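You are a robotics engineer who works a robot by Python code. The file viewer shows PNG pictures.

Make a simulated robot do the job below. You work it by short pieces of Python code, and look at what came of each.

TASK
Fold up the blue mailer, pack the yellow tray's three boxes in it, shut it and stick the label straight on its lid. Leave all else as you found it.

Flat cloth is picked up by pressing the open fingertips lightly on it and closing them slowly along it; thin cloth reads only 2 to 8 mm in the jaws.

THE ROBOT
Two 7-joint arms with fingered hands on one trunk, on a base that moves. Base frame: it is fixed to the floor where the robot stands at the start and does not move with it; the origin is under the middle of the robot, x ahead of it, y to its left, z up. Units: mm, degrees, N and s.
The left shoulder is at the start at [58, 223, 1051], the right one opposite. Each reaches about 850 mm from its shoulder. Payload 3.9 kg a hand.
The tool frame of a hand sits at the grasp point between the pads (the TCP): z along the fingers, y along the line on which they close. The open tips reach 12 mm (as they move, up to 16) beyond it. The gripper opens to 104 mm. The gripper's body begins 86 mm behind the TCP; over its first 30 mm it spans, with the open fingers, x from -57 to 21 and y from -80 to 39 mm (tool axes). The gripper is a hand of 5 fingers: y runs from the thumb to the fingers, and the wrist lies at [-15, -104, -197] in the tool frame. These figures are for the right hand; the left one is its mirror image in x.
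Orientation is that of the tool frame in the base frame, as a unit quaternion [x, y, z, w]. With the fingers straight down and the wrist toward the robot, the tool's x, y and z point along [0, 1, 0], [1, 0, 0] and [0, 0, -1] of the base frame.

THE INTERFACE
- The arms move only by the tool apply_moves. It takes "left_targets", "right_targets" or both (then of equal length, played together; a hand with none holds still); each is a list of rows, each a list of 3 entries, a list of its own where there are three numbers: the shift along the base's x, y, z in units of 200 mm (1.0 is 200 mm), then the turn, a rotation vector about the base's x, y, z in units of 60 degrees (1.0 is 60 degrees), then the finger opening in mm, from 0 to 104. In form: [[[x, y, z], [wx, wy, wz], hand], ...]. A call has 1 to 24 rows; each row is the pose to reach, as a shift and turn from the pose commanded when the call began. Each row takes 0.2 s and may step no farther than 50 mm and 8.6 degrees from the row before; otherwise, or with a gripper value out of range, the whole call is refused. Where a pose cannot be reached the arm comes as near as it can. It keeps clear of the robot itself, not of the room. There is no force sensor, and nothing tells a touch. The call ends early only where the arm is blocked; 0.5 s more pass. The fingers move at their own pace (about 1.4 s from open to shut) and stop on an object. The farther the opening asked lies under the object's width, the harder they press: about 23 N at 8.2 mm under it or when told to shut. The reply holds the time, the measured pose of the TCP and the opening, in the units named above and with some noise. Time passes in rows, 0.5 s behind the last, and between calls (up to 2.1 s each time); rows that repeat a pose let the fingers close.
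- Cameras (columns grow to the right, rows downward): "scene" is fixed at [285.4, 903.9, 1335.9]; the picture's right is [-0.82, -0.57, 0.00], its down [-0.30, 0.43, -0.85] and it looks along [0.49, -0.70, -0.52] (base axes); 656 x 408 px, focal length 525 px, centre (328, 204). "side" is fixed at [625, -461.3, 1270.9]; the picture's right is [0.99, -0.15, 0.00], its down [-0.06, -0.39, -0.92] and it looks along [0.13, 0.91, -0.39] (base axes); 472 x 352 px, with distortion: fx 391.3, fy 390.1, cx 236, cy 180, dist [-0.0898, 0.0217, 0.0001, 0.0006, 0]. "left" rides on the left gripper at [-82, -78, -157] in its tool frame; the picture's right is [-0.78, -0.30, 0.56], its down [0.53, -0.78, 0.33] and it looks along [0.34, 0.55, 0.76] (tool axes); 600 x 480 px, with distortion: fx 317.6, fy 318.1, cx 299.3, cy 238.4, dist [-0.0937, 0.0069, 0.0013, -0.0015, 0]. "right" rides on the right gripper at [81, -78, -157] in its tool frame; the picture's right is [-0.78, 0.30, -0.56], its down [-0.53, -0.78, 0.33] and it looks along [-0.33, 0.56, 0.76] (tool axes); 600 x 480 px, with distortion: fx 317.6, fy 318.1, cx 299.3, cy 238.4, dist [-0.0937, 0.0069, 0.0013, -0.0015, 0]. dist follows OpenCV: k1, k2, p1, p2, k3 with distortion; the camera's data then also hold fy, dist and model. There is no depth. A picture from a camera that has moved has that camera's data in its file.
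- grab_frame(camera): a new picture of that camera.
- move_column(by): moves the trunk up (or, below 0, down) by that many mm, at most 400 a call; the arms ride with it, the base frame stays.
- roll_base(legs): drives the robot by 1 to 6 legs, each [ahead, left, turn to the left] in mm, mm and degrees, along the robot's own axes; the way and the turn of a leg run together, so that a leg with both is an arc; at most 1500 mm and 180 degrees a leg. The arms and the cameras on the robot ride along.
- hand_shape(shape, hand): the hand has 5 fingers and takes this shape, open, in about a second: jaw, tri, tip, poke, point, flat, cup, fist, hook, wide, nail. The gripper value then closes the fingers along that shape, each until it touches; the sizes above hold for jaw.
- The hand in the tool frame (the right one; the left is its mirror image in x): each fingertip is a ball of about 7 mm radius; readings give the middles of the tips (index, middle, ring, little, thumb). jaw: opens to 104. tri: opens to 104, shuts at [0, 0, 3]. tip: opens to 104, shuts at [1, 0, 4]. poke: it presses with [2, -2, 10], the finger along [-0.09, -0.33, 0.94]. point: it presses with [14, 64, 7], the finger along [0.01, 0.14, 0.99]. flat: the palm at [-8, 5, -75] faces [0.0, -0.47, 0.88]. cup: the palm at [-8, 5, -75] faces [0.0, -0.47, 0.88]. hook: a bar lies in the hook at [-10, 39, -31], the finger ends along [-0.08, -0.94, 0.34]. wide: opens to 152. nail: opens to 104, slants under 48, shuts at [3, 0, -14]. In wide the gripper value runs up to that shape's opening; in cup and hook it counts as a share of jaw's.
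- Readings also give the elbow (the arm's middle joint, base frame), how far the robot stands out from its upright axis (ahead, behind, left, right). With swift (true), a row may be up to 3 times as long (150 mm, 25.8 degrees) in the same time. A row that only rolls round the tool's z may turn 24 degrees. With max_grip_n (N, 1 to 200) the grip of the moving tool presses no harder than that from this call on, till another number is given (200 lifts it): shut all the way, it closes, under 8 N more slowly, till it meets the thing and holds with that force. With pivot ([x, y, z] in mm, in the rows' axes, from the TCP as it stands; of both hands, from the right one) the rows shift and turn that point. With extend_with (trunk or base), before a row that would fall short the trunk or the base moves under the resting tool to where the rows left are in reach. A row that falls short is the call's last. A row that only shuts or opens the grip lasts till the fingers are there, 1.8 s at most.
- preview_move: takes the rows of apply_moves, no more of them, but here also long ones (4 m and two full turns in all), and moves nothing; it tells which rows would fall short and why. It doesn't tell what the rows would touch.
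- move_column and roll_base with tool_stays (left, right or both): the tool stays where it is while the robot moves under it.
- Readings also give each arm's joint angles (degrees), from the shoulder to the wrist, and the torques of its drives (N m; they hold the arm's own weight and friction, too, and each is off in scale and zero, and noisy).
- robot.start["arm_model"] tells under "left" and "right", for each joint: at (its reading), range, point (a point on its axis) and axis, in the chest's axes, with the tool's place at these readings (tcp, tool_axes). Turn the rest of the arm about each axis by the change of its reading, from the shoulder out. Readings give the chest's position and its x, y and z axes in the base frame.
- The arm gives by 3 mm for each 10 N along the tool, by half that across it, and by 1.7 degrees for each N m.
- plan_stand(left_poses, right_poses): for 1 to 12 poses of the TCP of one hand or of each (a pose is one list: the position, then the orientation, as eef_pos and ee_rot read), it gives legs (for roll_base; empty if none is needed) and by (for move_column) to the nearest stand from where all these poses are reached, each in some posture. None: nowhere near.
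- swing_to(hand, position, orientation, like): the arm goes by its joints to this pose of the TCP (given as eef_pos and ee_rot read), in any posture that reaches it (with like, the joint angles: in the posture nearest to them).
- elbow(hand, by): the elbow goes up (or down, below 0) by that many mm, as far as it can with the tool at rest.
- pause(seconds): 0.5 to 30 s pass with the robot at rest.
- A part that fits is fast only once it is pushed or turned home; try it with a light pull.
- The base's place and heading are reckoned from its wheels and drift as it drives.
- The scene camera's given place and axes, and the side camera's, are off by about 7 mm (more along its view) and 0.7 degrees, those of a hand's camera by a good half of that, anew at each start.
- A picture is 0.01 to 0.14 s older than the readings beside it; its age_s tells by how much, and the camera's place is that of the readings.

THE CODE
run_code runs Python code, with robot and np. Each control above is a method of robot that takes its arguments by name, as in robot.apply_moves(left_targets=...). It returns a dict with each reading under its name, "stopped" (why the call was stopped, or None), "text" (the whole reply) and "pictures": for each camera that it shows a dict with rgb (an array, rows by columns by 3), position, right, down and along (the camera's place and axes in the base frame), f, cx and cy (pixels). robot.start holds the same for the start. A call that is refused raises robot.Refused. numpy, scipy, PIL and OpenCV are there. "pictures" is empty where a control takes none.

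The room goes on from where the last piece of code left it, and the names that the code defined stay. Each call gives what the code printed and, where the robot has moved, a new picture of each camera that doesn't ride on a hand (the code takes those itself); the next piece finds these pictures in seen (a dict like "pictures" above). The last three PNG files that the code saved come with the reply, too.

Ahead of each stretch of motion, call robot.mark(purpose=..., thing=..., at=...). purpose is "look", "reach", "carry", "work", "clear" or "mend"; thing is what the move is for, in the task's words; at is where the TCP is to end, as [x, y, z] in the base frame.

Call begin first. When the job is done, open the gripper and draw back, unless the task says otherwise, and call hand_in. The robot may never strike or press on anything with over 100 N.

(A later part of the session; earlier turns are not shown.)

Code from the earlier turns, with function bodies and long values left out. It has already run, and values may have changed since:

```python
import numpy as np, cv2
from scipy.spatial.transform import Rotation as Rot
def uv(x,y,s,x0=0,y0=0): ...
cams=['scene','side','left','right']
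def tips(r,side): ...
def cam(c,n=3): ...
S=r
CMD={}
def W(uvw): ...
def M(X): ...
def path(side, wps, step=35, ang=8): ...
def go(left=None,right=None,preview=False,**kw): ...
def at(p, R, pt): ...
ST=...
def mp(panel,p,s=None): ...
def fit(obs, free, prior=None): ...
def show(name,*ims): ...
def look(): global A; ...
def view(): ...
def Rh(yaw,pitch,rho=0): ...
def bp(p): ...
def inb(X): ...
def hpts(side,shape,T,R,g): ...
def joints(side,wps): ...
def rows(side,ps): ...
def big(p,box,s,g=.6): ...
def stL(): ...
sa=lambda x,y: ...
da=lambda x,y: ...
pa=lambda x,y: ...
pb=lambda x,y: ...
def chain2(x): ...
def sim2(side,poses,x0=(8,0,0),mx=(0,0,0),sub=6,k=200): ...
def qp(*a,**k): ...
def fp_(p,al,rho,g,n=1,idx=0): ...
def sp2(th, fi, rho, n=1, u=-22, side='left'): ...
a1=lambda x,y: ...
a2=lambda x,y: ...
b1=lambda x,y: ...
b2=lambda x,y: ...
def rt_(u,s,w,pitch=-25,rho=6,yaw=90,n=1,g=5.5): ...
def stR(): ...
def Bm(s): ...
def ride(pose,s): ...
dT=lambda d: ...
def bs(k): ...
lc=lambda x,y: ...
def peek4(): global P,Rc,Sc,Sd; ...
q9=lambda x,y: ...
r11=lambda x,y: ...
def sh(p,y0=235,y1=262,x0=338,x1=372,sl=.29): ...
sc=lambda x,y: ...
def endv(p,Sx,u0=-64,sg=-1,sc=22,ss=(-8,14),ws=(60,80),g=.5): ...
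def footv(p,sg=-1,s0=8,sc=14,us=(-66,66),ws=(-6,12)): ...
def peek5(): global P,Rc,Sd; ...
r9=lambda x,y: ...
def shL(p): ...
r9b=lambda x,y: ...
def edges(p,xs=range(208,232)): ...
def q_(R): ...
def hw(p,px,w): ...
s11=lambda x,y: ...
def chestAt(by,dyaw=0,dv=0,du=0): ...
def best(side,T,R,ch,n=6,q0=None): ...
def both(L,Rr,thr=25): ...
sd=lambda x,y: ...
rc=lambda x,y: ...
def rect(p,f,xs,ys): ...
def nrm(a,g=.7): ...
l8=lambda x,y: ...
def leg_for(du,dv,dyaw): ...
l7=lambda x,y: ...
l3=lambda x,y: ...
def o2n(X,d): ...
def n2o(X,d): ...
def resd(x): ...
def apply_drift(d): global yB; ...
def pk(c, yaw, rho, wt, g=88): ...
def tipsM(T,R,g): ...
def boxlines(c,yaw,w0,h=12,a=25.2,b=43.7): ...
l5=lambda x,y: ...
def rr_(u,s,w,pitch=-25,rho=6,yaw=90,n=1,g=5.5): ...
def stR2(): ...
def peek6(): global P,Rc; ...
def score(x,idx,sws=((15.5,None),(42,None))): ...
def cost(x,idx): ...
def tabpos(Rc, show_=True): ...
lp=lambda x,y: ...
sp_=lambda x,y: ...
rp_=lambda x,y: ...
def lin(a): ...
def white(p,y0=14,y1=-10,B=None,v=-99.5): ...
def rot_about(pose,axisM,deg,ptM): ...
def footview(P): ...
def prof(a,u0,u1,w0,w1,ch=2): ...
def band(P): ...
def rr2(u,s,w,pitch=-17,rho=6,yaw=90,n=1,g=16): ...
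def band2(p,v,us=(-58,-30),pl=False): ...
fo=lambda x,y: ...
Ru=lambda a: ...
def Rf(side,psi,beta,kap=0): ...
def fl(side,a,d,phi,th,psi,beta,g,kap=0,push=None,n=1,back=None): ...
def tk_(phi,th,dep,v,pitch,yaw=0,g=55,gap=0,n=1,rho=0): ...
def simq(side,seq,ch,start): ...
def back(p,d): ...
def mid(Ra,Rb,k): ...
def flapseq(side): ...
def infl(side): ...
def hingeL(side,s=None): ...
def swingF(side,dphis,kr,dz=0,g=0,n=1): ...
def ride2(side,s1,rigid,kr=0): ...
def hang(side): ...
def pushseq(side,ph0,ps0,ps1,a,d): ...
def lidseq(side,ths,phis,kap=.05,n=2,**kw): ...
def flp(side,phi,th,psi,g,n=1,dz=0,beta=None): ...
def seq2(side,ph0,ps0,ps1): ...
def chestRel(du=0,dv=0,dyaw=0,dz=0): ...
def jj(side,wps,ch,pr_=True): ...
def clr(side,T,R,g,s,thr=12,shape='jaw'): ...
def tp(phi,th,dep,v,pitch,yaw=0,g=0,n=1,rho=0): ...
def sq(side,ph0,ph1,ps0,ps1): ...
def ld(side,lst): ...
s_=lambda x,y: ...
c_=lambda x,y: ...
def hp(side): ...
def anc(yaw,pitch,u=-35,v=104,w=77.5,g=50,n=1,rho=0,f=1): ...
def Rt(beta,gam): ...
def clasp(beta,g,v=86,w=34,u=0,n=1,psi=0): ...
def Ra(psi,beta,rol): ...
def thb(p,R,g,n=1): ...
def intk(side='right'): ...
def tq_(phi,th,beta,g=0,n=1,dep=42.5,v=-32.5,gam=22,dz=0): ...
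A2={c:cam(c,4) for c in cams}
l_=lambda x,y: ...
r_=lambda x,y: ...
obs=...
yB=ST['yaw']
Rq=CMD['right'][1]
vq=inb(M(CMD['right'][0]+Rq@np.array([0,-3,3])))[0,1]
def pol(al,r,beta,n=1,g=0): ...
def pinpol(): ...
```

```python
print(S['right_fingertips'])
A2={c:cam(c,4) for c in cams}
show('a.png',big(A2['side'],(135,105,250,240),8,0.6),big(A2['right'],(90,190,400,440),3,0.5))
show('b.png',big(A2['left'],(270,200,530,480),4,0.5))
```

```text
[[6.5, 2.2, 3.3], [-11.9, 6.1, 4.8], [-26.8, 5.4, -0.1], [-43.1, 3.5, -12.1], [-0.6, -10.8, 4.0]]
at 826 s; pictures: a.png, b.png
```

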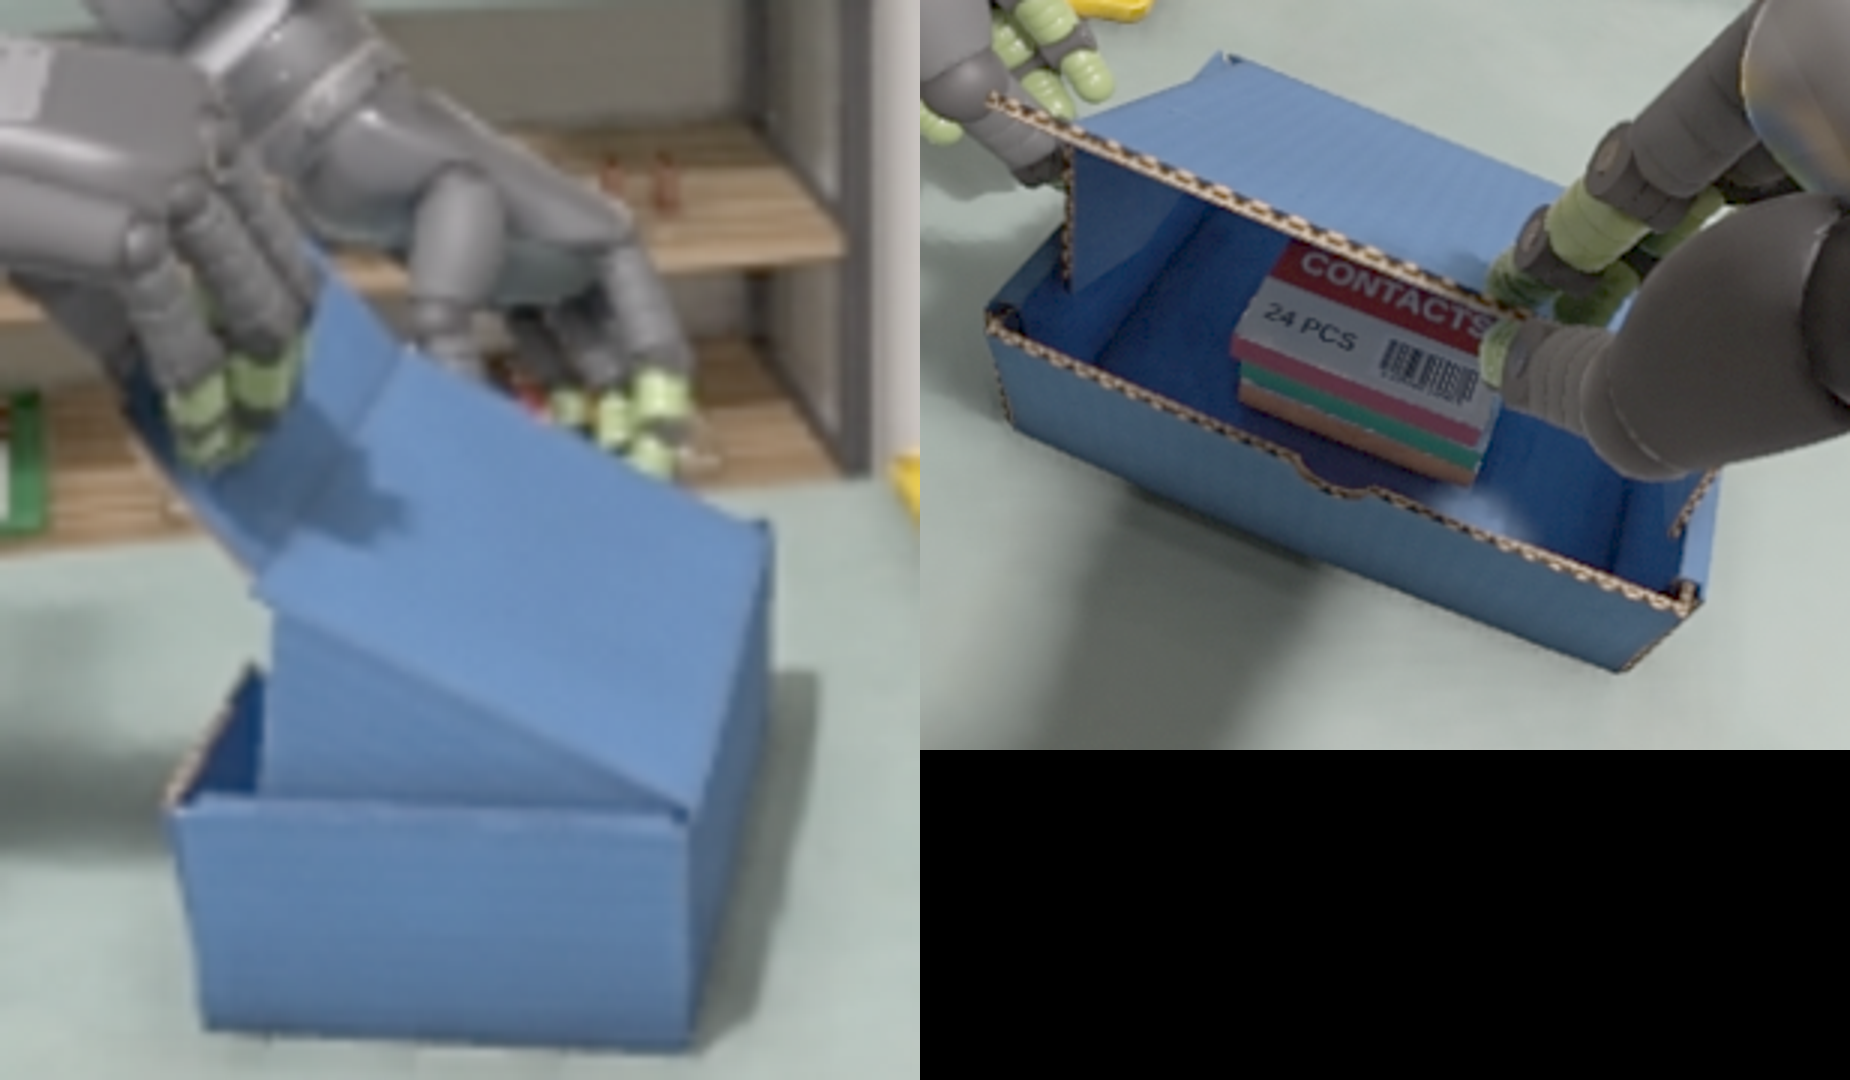

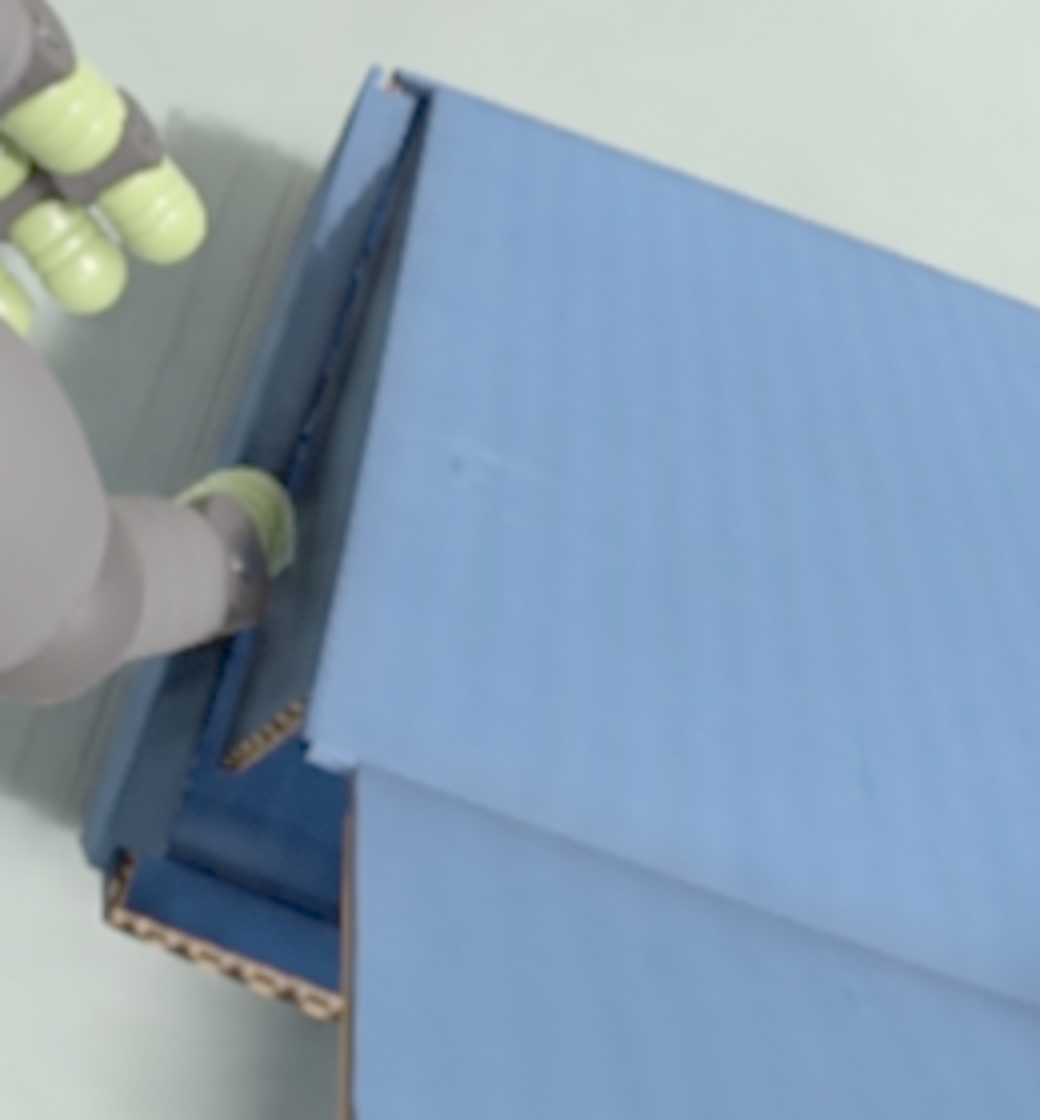

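```python
def Rt(beta,gam): return Rh(yB,90-beta)@Rot.from_euler('y',gam,degrees=True).as_matrix()
l_=lambda x,y:uv(x,y,4,270,200); r_=lambda x,y:uv(x-920,y,3,90,190); s_=lambda x,y:uv(x,y,8,135,105)
ST.update(lid=64,tuck=-22)
obs=[(A2['left'],l_(307,750),'lid',(264,98,-1)),(A2['left'],l_(397,75),'back',(135.5,104.5,-1)),(A2['left'],l_(112,915),'front',(-134,104.5,-1)),(A2['left'],l_(230,762),'dustL',(236,155.3,-1)),(A2['left'],l_(140,858),'spL',(-66,179.5,-2)),
     (A2['right'],r_(992,322),'front',(-134,104.5,-1)),(A2['right'],r_(1692,607),'front',(-134,-104.5,-1)),(A2['right'],r_(1067,283),'dustL',(236,155.3,-1)),(A2['right'],r_(1677,533),'dustR',(236,-155.3,-1)),(A2['right'],r_(1232,58),'back',(135.5,104.5,-1)),
     (A2['side'],s_(205,1026),'base',(-68,-107,-2)),(A2['side'],s_(690,1044),'base',(68,-107,-2)),(A2['side'],s_(410,348),'lid',(264,97,-1)),(A2['side'],s_(250,590),'lid',(264,-97,-1))]
fit(obs,['u','v','yaw','lid','back','front','dustL','dustR']); yB=ST['yaw']
for tk in(-18,-24,-30): ST['tuck']=tk; print(tk,intk())
print(pinpol(),np.degrees(Rot.from_matrix(Rt(75,23.2)@CMD['right'][1].T).magnitude()))
vq=inb(M(CMD['right'][0]+CMD['right'][1]@np.array([0,-3,3])))[0,1]
def pol(al,r,beta,gam,n=1,g=0):
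    R=Rt(beta,gam); h=inb(mp('lid',(135.5,0,0)))[0]; a=np.radians(al)
    return at(bp([h[0]-r*np.sin(a),vq,h[2]+r*np.cos(a)]),R,[0,-3,3]),R,g,n
for gm in(23,10):
    fold=[pol(56,171,58,23),pol(53,173,42,23),pol(53,171,28,gm),pol(53,165,18,gm),pol(52,157,12,gm),pol(50,148,8,gm)]
    go(right=fold,preview=True)
joints('right',fold)
```

```text
{'u': 7.1, 'v': 48.1, 'yaw': -19.2, 'lid': 60.6, 'back': 92.3, 'front': 86.1, 'dustL': 92.0, 'dustR': 88.3} res [[-0.5, -1.1], [1.5, -0.8], [0.5, -0.6], [-1.2, 1.7], [0.7, 1.0], [-0.0, 1.3], [-2.0, 0.2], [0.3, 2.0], [-0.2, 0.6], [-0.1, -1.8], [1.2, 0.3], [2.0, 1.1], [0.3, -0.1], [1.0, -0.4]]
-18 [[41.1, -26.1, -9.6], [31.7, -42.5, -9.1], [30.9, -58.1, -8.0], [35.8, -77.8, -8.8], [44.4, -32.5, 3.4]]
-24 [[42.0, -26.1, -5.3], [32.6, -42.5, -5.7], [31.6, -58.1, -4.7], [36.7, -77.8, -5.0], [43.9, -32.5, 8.0]]
-30 [[42.4, -26.1, -0.8], [33.1, -42.5, -2.2], [32.1, -58.1, -1.3], [37.1, -77.8, -1.1], [42.9, -32.5, 12.5]]
[(57.9, 164.8), (57.0, 168.8)] 0.1837733362338839
11 rows: every row is in reach
right fingertips at the last pose, as now bent (base frame): [[616.0, 360.0, 990.0], [620.0, 342.0, 993.0], [617.0, 326.0, 993.0], [607.0, 309.0, 992.0], [615.0, 354.0, 977.0]]
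12 rows: every row is in reach
right fingertips at the last pose, as now bent (base frame): [[617.0, 360.0, 990.0], [617.0, 342.0, 994.0], [611.0, 327.0, 994.0], [598.0, 312.0, 993.0], [615.0, 354.0, 977.0]]
0 [36, 5, -71, 120, -10, -84, 75] 0.0 [-381. -228.  147.]
1 [26, 3, -67, 120, -20, -78, 66] 0.0 [-418. -196.  117.]
2 [21, 3, -67, 121, -28, -72, 64] 0.0 [-441. -185.  105.]
3 [18, 4, -68, 120, -38, -64, 66] 0.0 [-461. -184.   99.]
4 [15, 6, -69, 118, -49, -57, 70] 0.0 [-477. -185.   94.]
5 [14, 4, -70, 115, -59, -57, 72] 0.0 [-482. -172.   91.]
6 [12, 3, -71, 112, -68, -58, 75] 0.0 [-485. -161.   89.]
7 [12, 1, -73, 108, -77, -60, 77] 0.0 [-484. -153.   89.]
8 [13, 2, -75, 105, -84, -60, 84] 0.0 [-481. -161.   90.]
9 [15, 3, -77, 101, -91, -61, 91] 0.0 [-475. -169.   93.]
10 [19, 4, -79, 95, -97, -65, 99] 0.0 [-458. -179.   98.]
11 [22, 3, -81, 90, -100, -67, 104] 0.0 [-443. -185.  104.]
at 826 s; pictures: scene, side
```

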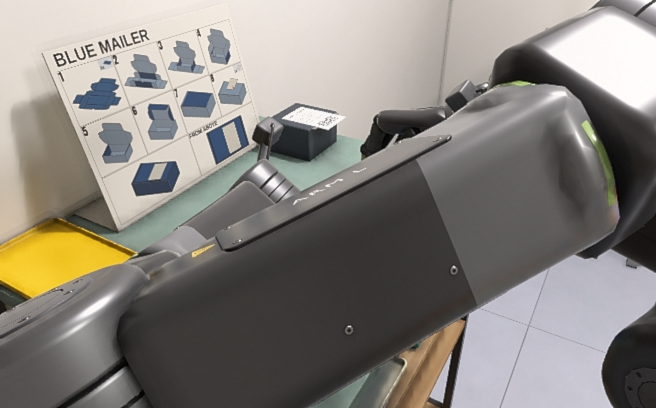

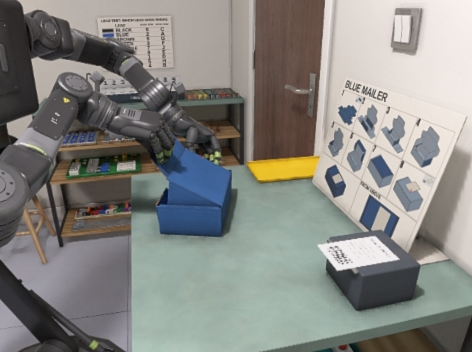

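```python
def pxy(u,w,beta,gam,n=1,g=0):
    R=Rt(beta,gam); return at(bp([u,vq,w]),R,[0,-3,3]),R,g,n
def pinxy(): return inb(M(CMD['right'][0]+CMD['right'][1]@np.array([0,-3,3])))[0].round(1),inb(M(tips(S,'right')))[[0,4]].mean(0).round(1)
print(pinxy())
f1=[pxy(-75,160,59,23,2),pxy(-74,166,43,21,2),pxy(-71,168,28,15,2),pxy(-66,166,15,10,2)]
r=go(right=f1); print(pinxy()); ST.update(lid=48,tuck=24,back=89); look(); print(intk())
```

```text
(array([-74.2, -31. , 155. ]), array([-76.3, -29.3, 159.3]))
left tcp [ 45.21 165.63  76.01] err [ 0.21 -1.42  5.31] 0.7deg g 34.2 q [ 15.  77. -43. 125.  24. -51. 125.] tq [4.4, 10.54, 2.51, 1.41, 0.19, -0.42, -0.66]
   tips [[70.6, 167.3, 72.5], [64.6, 179.2, 62.1], [58.6, 193.4, 55.9], [54.3, 212.5, 55.9], [23.3, 156.8, 78.3]]
right tcp [-70.53  42.04 171.41] err [-2.96  1.28  1.75] 0.6deg g 0.0 q [  46.    3. -108.  100.  -70.  -94.   98.] tq [10.32, -2.88, 4.45, 4.32, -0.73, 0.18, 0.07]
   tips [[-63.7, 47.9, 174.4], [-67.7, 30.6, 173.2], [-75.1, 15.2, 174.6], [-87.7, 0.2, 177.3], [-70.2, 43.1, 162.0]]
  >> right joints allow a turn about the tool's z of: [50.0, -150.0]
(array([-66., -31., 166.]), array([-69.1, -26.9, 168.2]))
[[46.0, -23.5, -3.5], [43.7, -41.2, -3.1], [46.0, -58.2, -3.8], [53.5, -76.5, -4.0], [46.2, -30.2, 9.7]]
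at 828 s; pictures: scene, side, a.png, b.png
```

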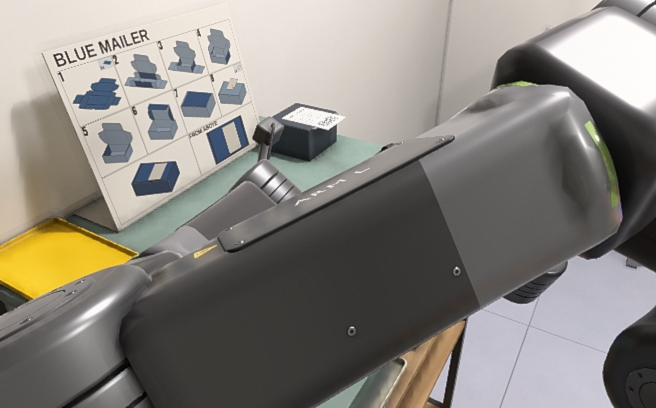

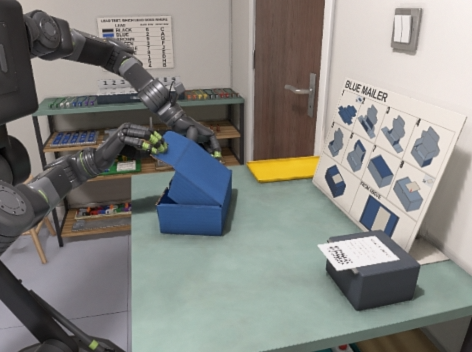

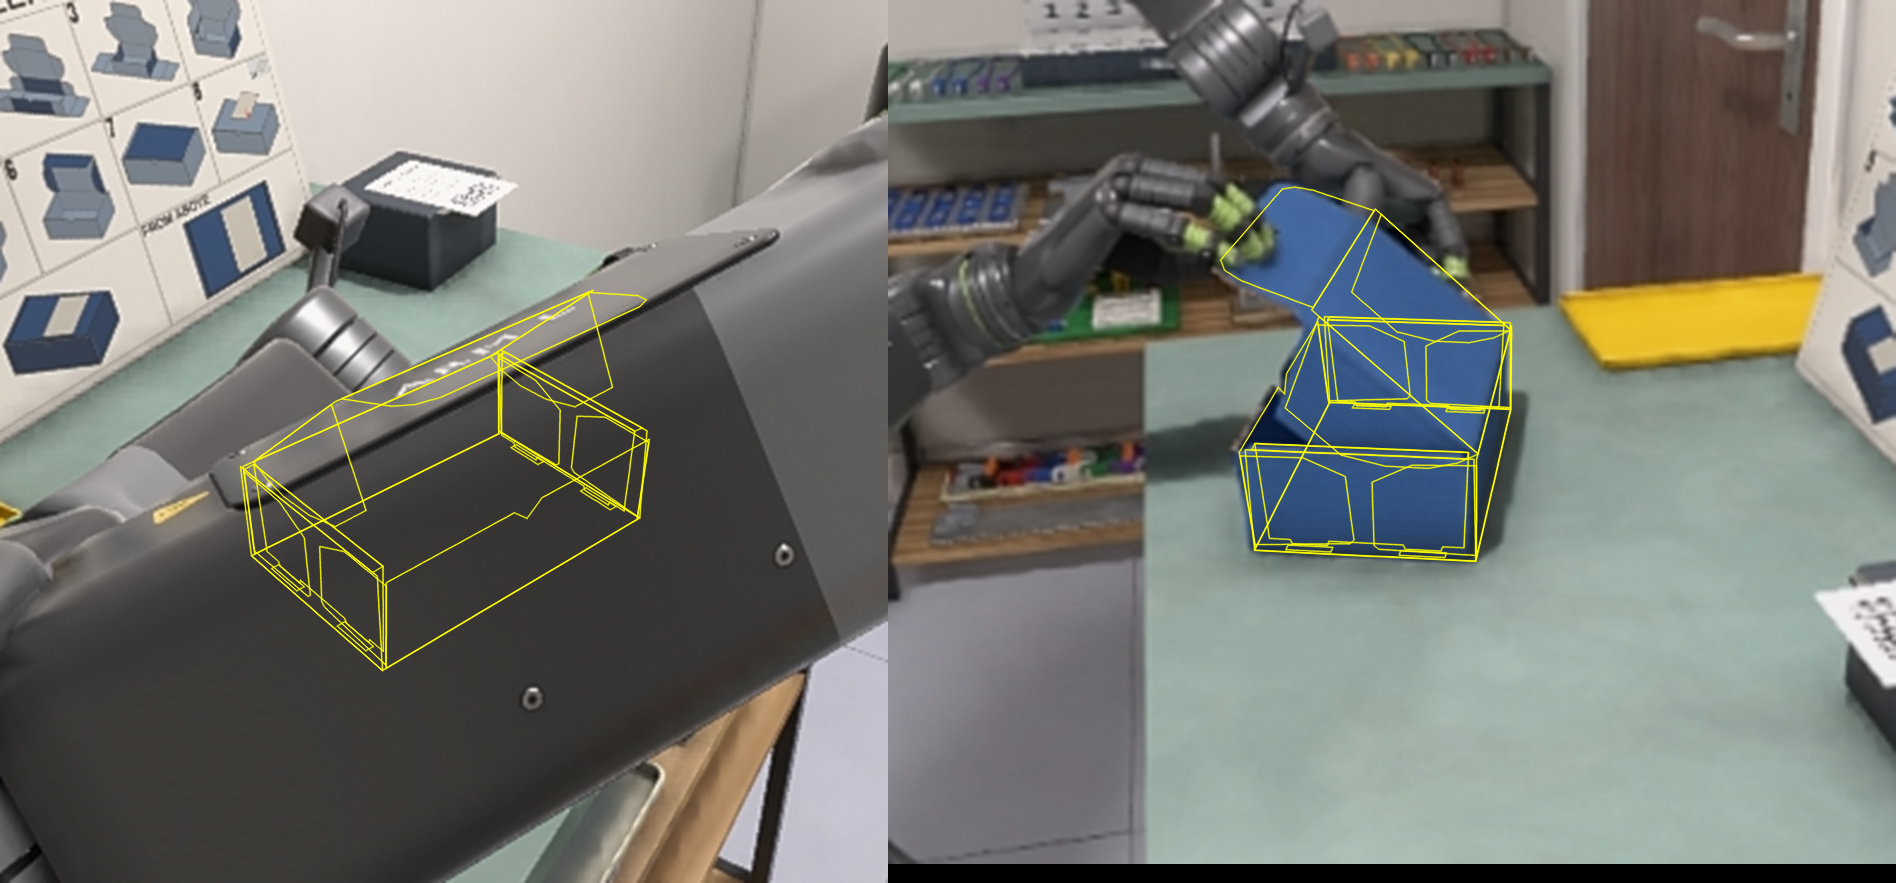

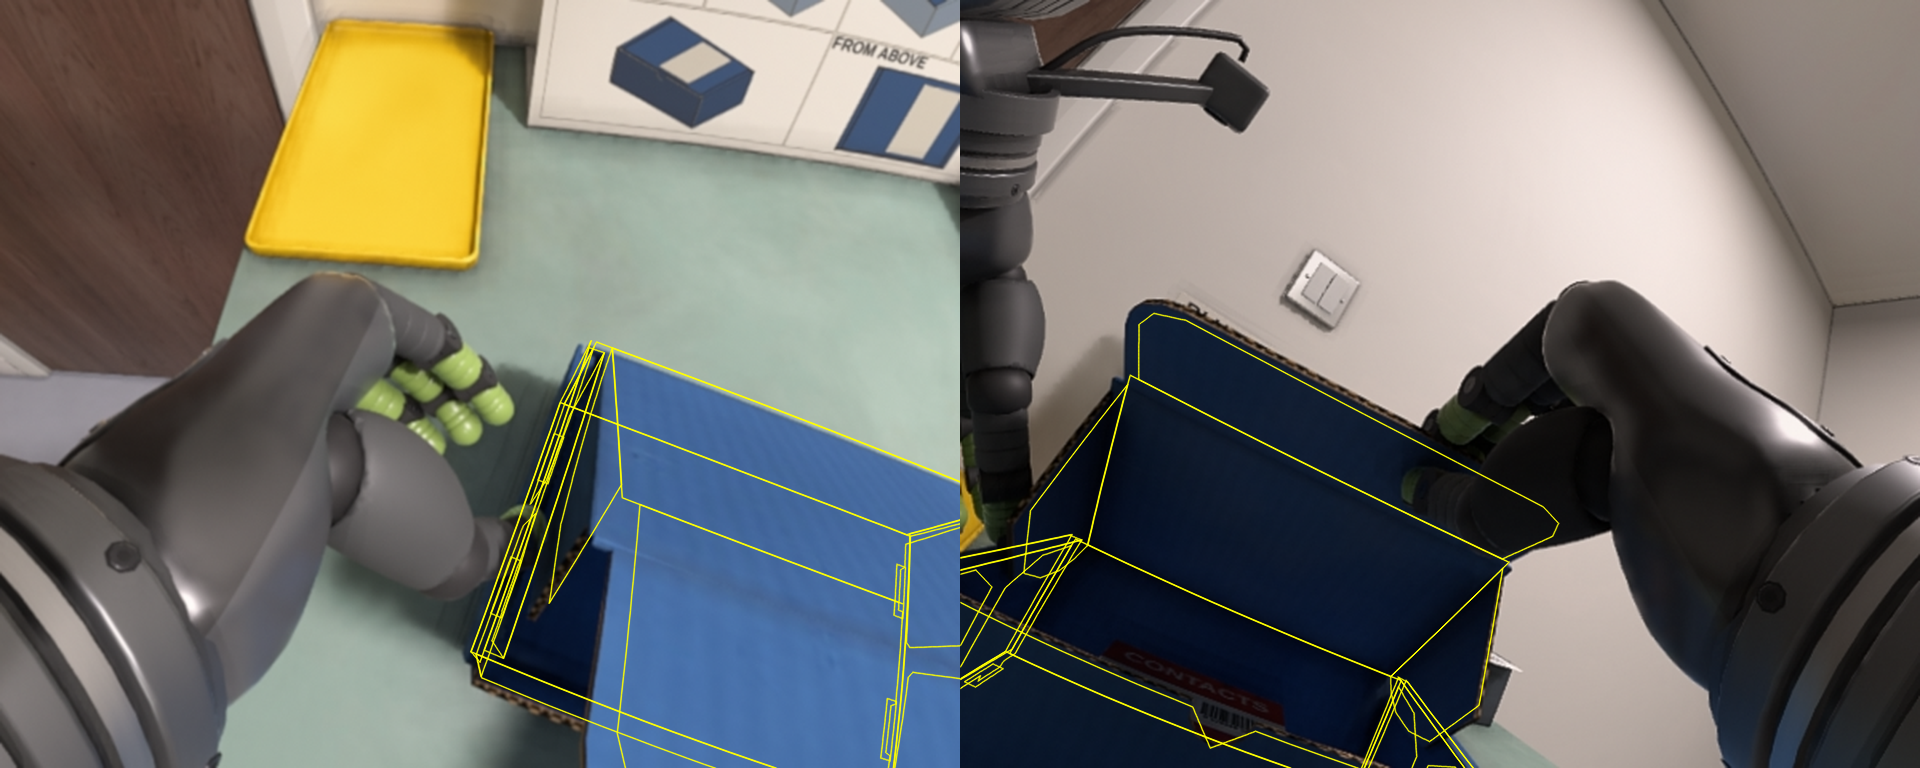

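```python
vq=-29
f2=[pxy(-57,163,9,10,1),pxy(-49,160,5,10,1),pxy(-42,157,2,10,1),pxy(-35,154,0,10,1)]
X,r_,n_=hpts('right','jaw',f2[-1][0],f2[-1][1],2); d=np.linalg.norm(np.maximum(0,np.c_[-155-X[:,0],X[:,2]+2]),axis=1)-r_; print('table',d.min().round(),n_[d.argmin()])
t=robot.preview_move(right_targets=rows('right',path('right',f2)))['text']; print(t)
if 'every row' in t:
    robot.mark(purpose='work',thing='blue mailer (tuck flap)',at=[float(x) for x in W(f2[-1][0])])
    r=go(right=f2); print(pinxy()); ST.update(lid=41,tuck=70,back=86); look(); print(intk())
```

```text
table 45.0 wrist
every row is in reach
right fingertips at the last pose, as now bent (base frame): [[631.0, 360.0, 983.0], [628.0, 342.0, 984.0], [622.0, 326.0, 984.0], [610.0, 310.0, 984.0], [628.0, 354.0, 971.0]]
left tcp [ 45.49 168.82  78.11] err [0.49 1.77 7.41] 0.5deg g 35.4 q [ 15.  77. -43. 125.  24. -51. 125.] tq [4.01, 8.55, 1.5, 3.06, 0.71, 0.48, -0.63]
   tips [[70.9, 170.5, 74.7], [64.9, 182.5, 64.4], [58.9, 196.7, 58.2], [54.6, 215.8, 58.3], [22.8, 160.5, 79.2]]
right tcp [-44.42  33.99 159.01] err [-5.95  1.24  2.01] 0.5deg g 0.0 q [  44.    0. -109.   81.  -85.  -93.  111.] tq [10.73, -4.35, 4.99, 3.45, -0.15, 0.35, 0.18]
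   tips [[-39.5, 39.4, 163.0], [-42.2, 22.7, 162.5], [-50.0, 8.0, 164.2], [-63.0, -5.7, 165.1], [-41.7, 34.2, 149.9]]
  >> right joints allow a turn about the tool's z of: [40.0, -170.0]
(array([-35., -29., 154.]), array([-41.3, -26.4, 156.5]))
[[37.0, -23.6, -3.0], [34.3, -40.2, -1.7], [36.2, -56.7, -4.1], [43.3, -73.9, -7.1], [41.1, -29.2, 9.4]]
at 829 s; pictures: scene, side, a.png, b.png
```

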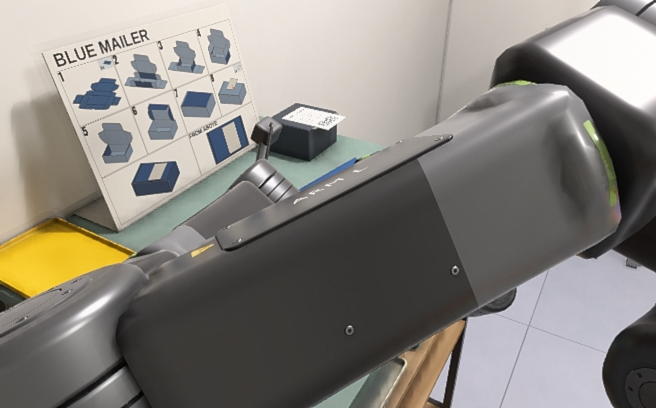

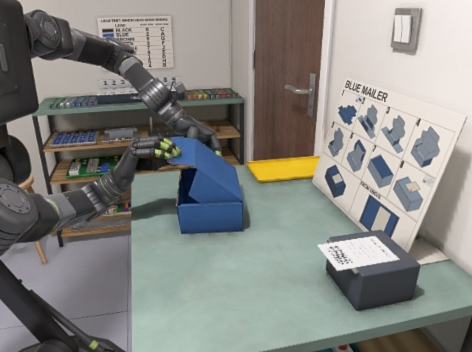

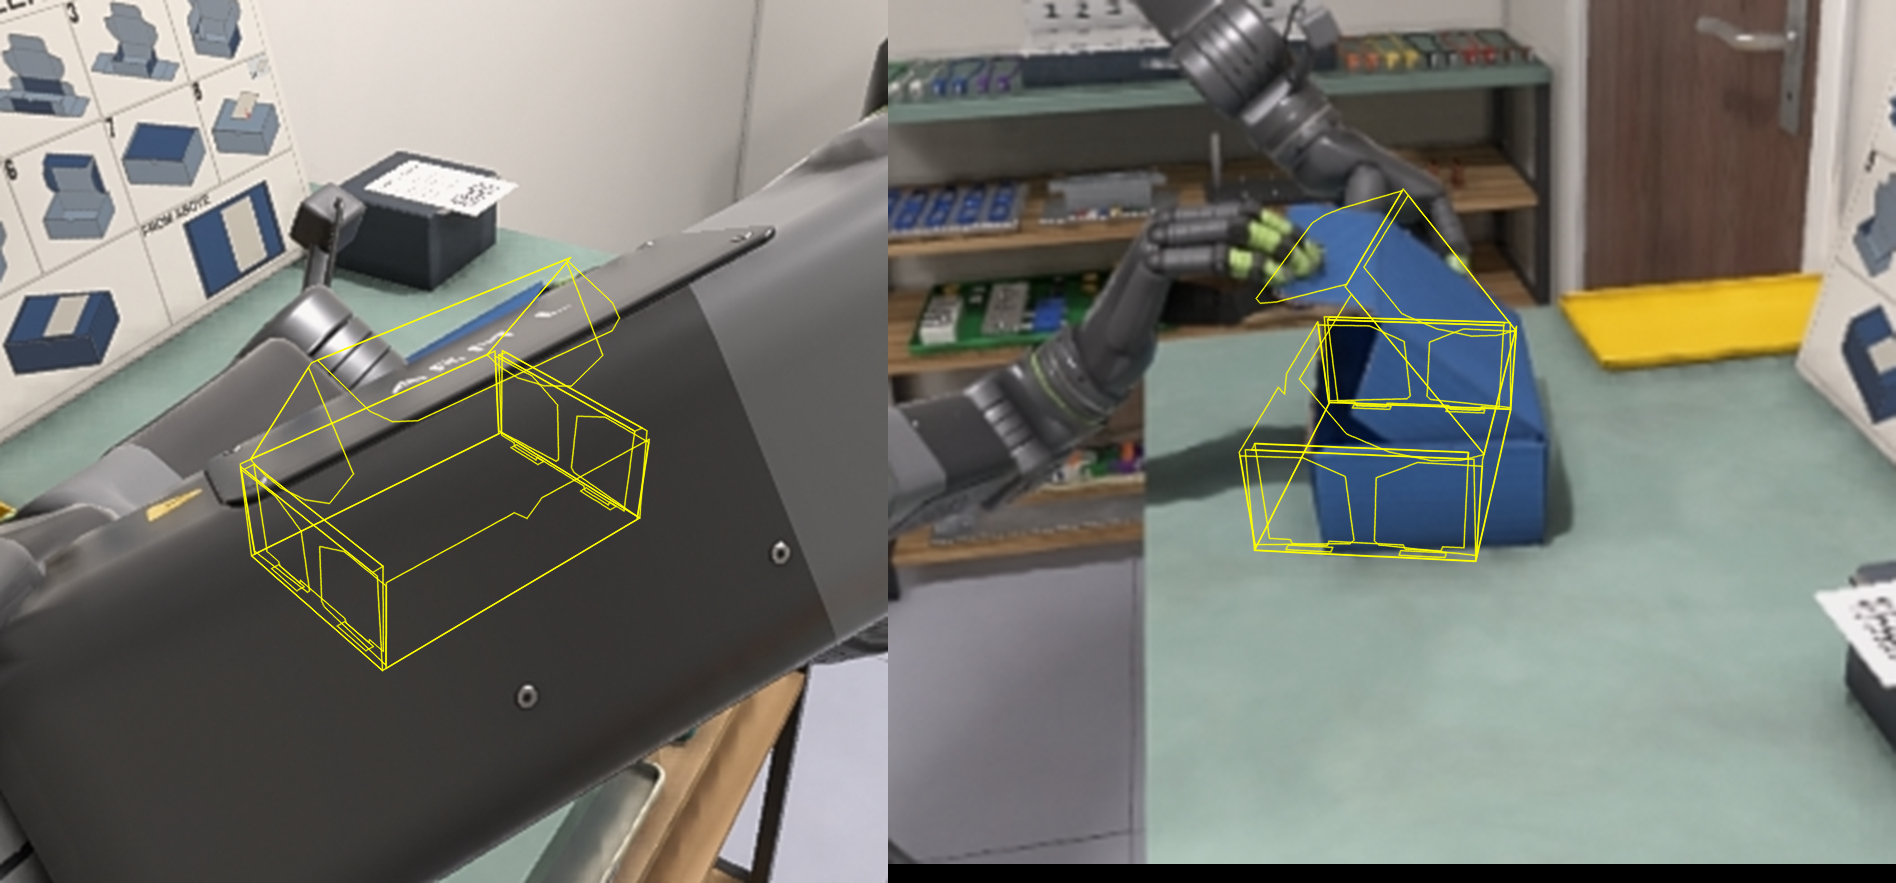

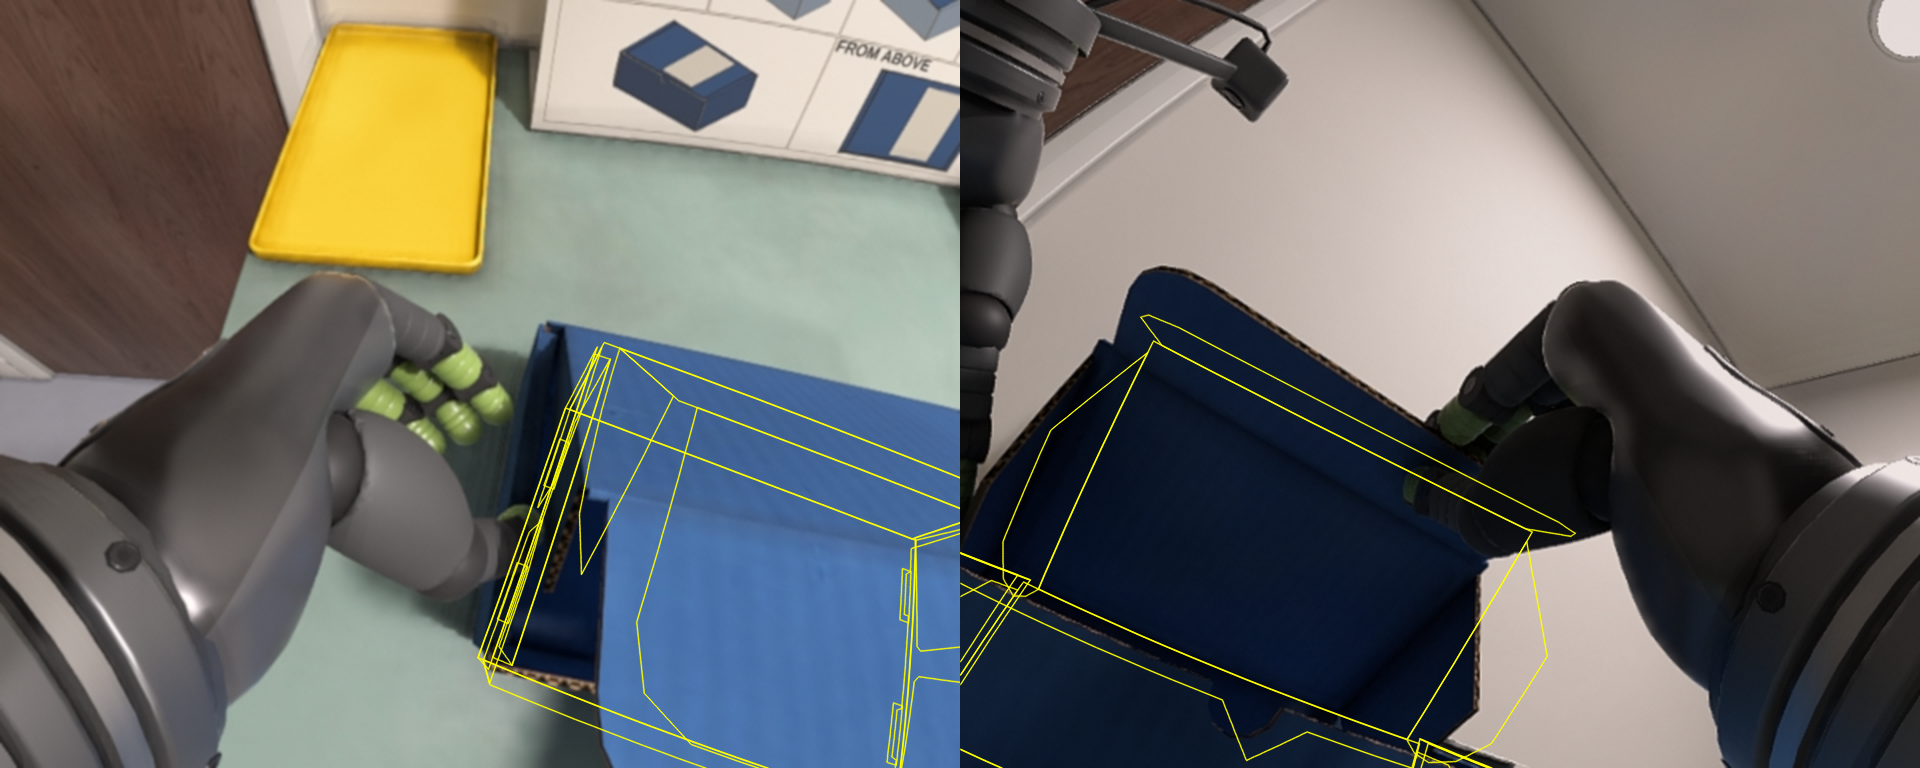

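```python
A2={c:cam(c,4) for c in cams}
show('a.png',big(A2['side'],(150,115,265,245),8,0.6),big(A2['right'],(0,150,350,480),3,0.45))
show('b.png',big(A2['left'],(270,190,600,480),4,0.5))
```

```text
at 829 s; pictures: a.png, b.png
```

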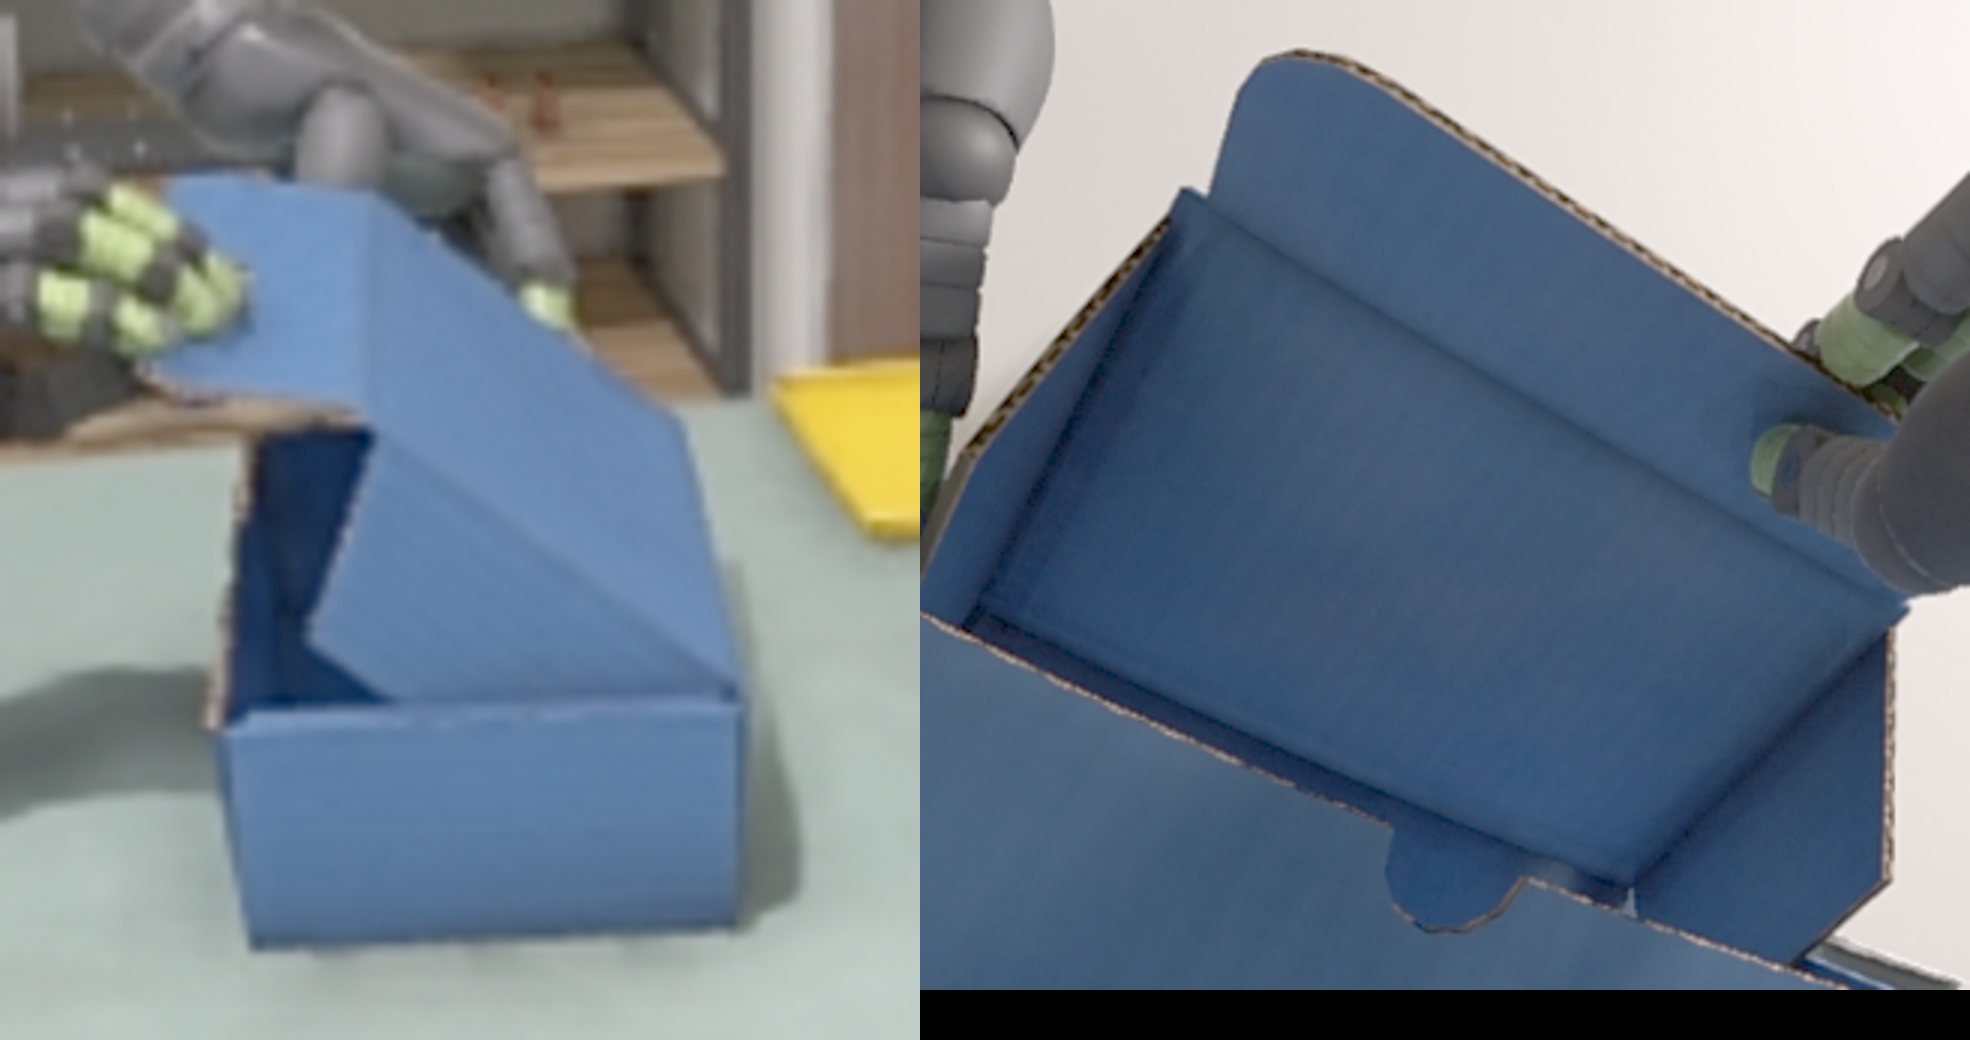

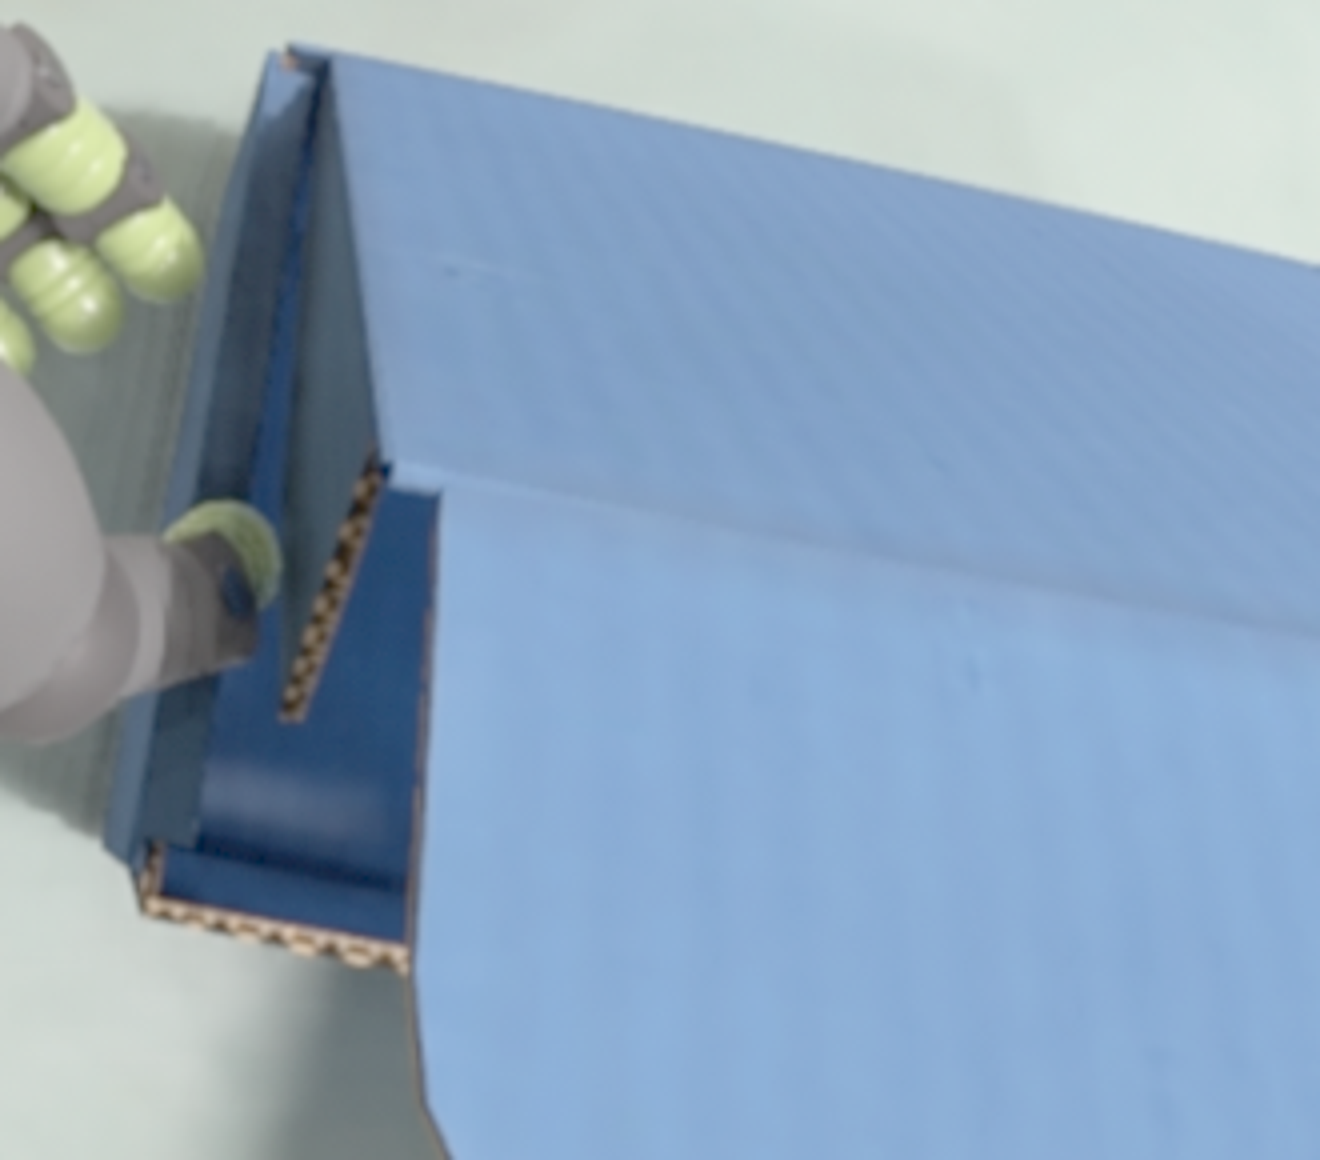

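```python
l_=lambda x,y:uv(x,y,4,270,190); r_=lambda x,y:uv(x-920,y,3,0,150); s_=lambda x,y:uv(x,y,8,150,115)
ST.update(lid=50,tuck=33,yaw=-8,u=28,back=89)
obs=[(A2['left'],l_(388,470),'lid',(264,98,-1)),(A2['left'],l_(290,48),'back',(135.5,104.5,-1)),(A2['left'],l_(148,905),'front',(-134,104.5,-1)),(A2['left'],l_(292,716),'dustL',(236,155.3,-1)),(A2['left'],l_(168,845),'spL',(-66,179.5,-2)),
     (A2['right'],r_(1183,190),'lid',(264,98,-1)),(A2['right'],r_(1908,608),'lid',(264,-98,-1)),(A2['right'],r_(968,452),'dustL',(236,155.3,-1)),(A2['right'],r_(1888,880),'dustR',(236,-155.3,-1)),
     (A2['side'],s_(252,942),'base',(-68,-107,-2)),(A2['side'],s_(738,922),'base',(68,-107,-2)),(A2['side'],s_(375,196),'lid',(264,97,-1)),(A2['side'],s_(362,424),'lid',(264,-97,-1)),(A2['side'],s_(308,640),'dustR',(236,-155.3,-1))]
fit(obs,['u','v','yaw','lid','back','front','dustL','dustR']); yB=ST['yaw']
for tk in(26,32,38): ST['tuck']=tk; print(tk,intk())
print(pinxy(),inb(M(tips(S,'left'))).round(1).tolist())
ST['tuck']=32; A=A2; view()
```

```text
{'u': 35.2, 'v': 55.1, 'yaw': -9.2, 'lid': 47.9, 'back': 91.7, 'front': 85.7, 'dustL': 95.4, 'dustR': 89.3} res [[-0.4, -1.5], [1.1, 0.3], [0.5, 0.1], [0.2, 1.2], [0.6, 0.5], [-1.4, -1.0], [1.1, -0.7], [-1.3, 3.1], [0.3, -0.6], [0.5, 0.5], [1.3, 0.3], [-0.3, -1.2], [0.6, -1.9], [0.5, -0.7]]
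26 [[41.4, -27.4, -0.8], [41.3, -44.3, -0.3], [46.9, -60.1, -0.7], [57.4, -75.6, 1.2], [39.4, -32.8, 12.2]]
32 [[41.0, -27.4, -5.1], [40.9, -44.3, -4.6], [46.4, -60.1, -5.5], [57.1, -75.6, -4.8], [40.4, -32.8, 8.0]]
38 [[40.1, -27.4, -9.4], [40.1, -44.3, -8.8], [45.5, -60.1, -10.4], [56.1, -75.6, -10.7], [40.9, -32.8, 3.8]]
(array([-66.2, -33.8, 154. ]), array([-72. , -30.1, 156.5])) [[16.9, 119.7, 74.7], [9.0, 130.5, 64.4], [0.9, 143.6, 58.2], [-6.5, 161.7, 58.3], [-29.1, 102.1, 79.2]]
at 829 s; pictures: a.png, b.png
```

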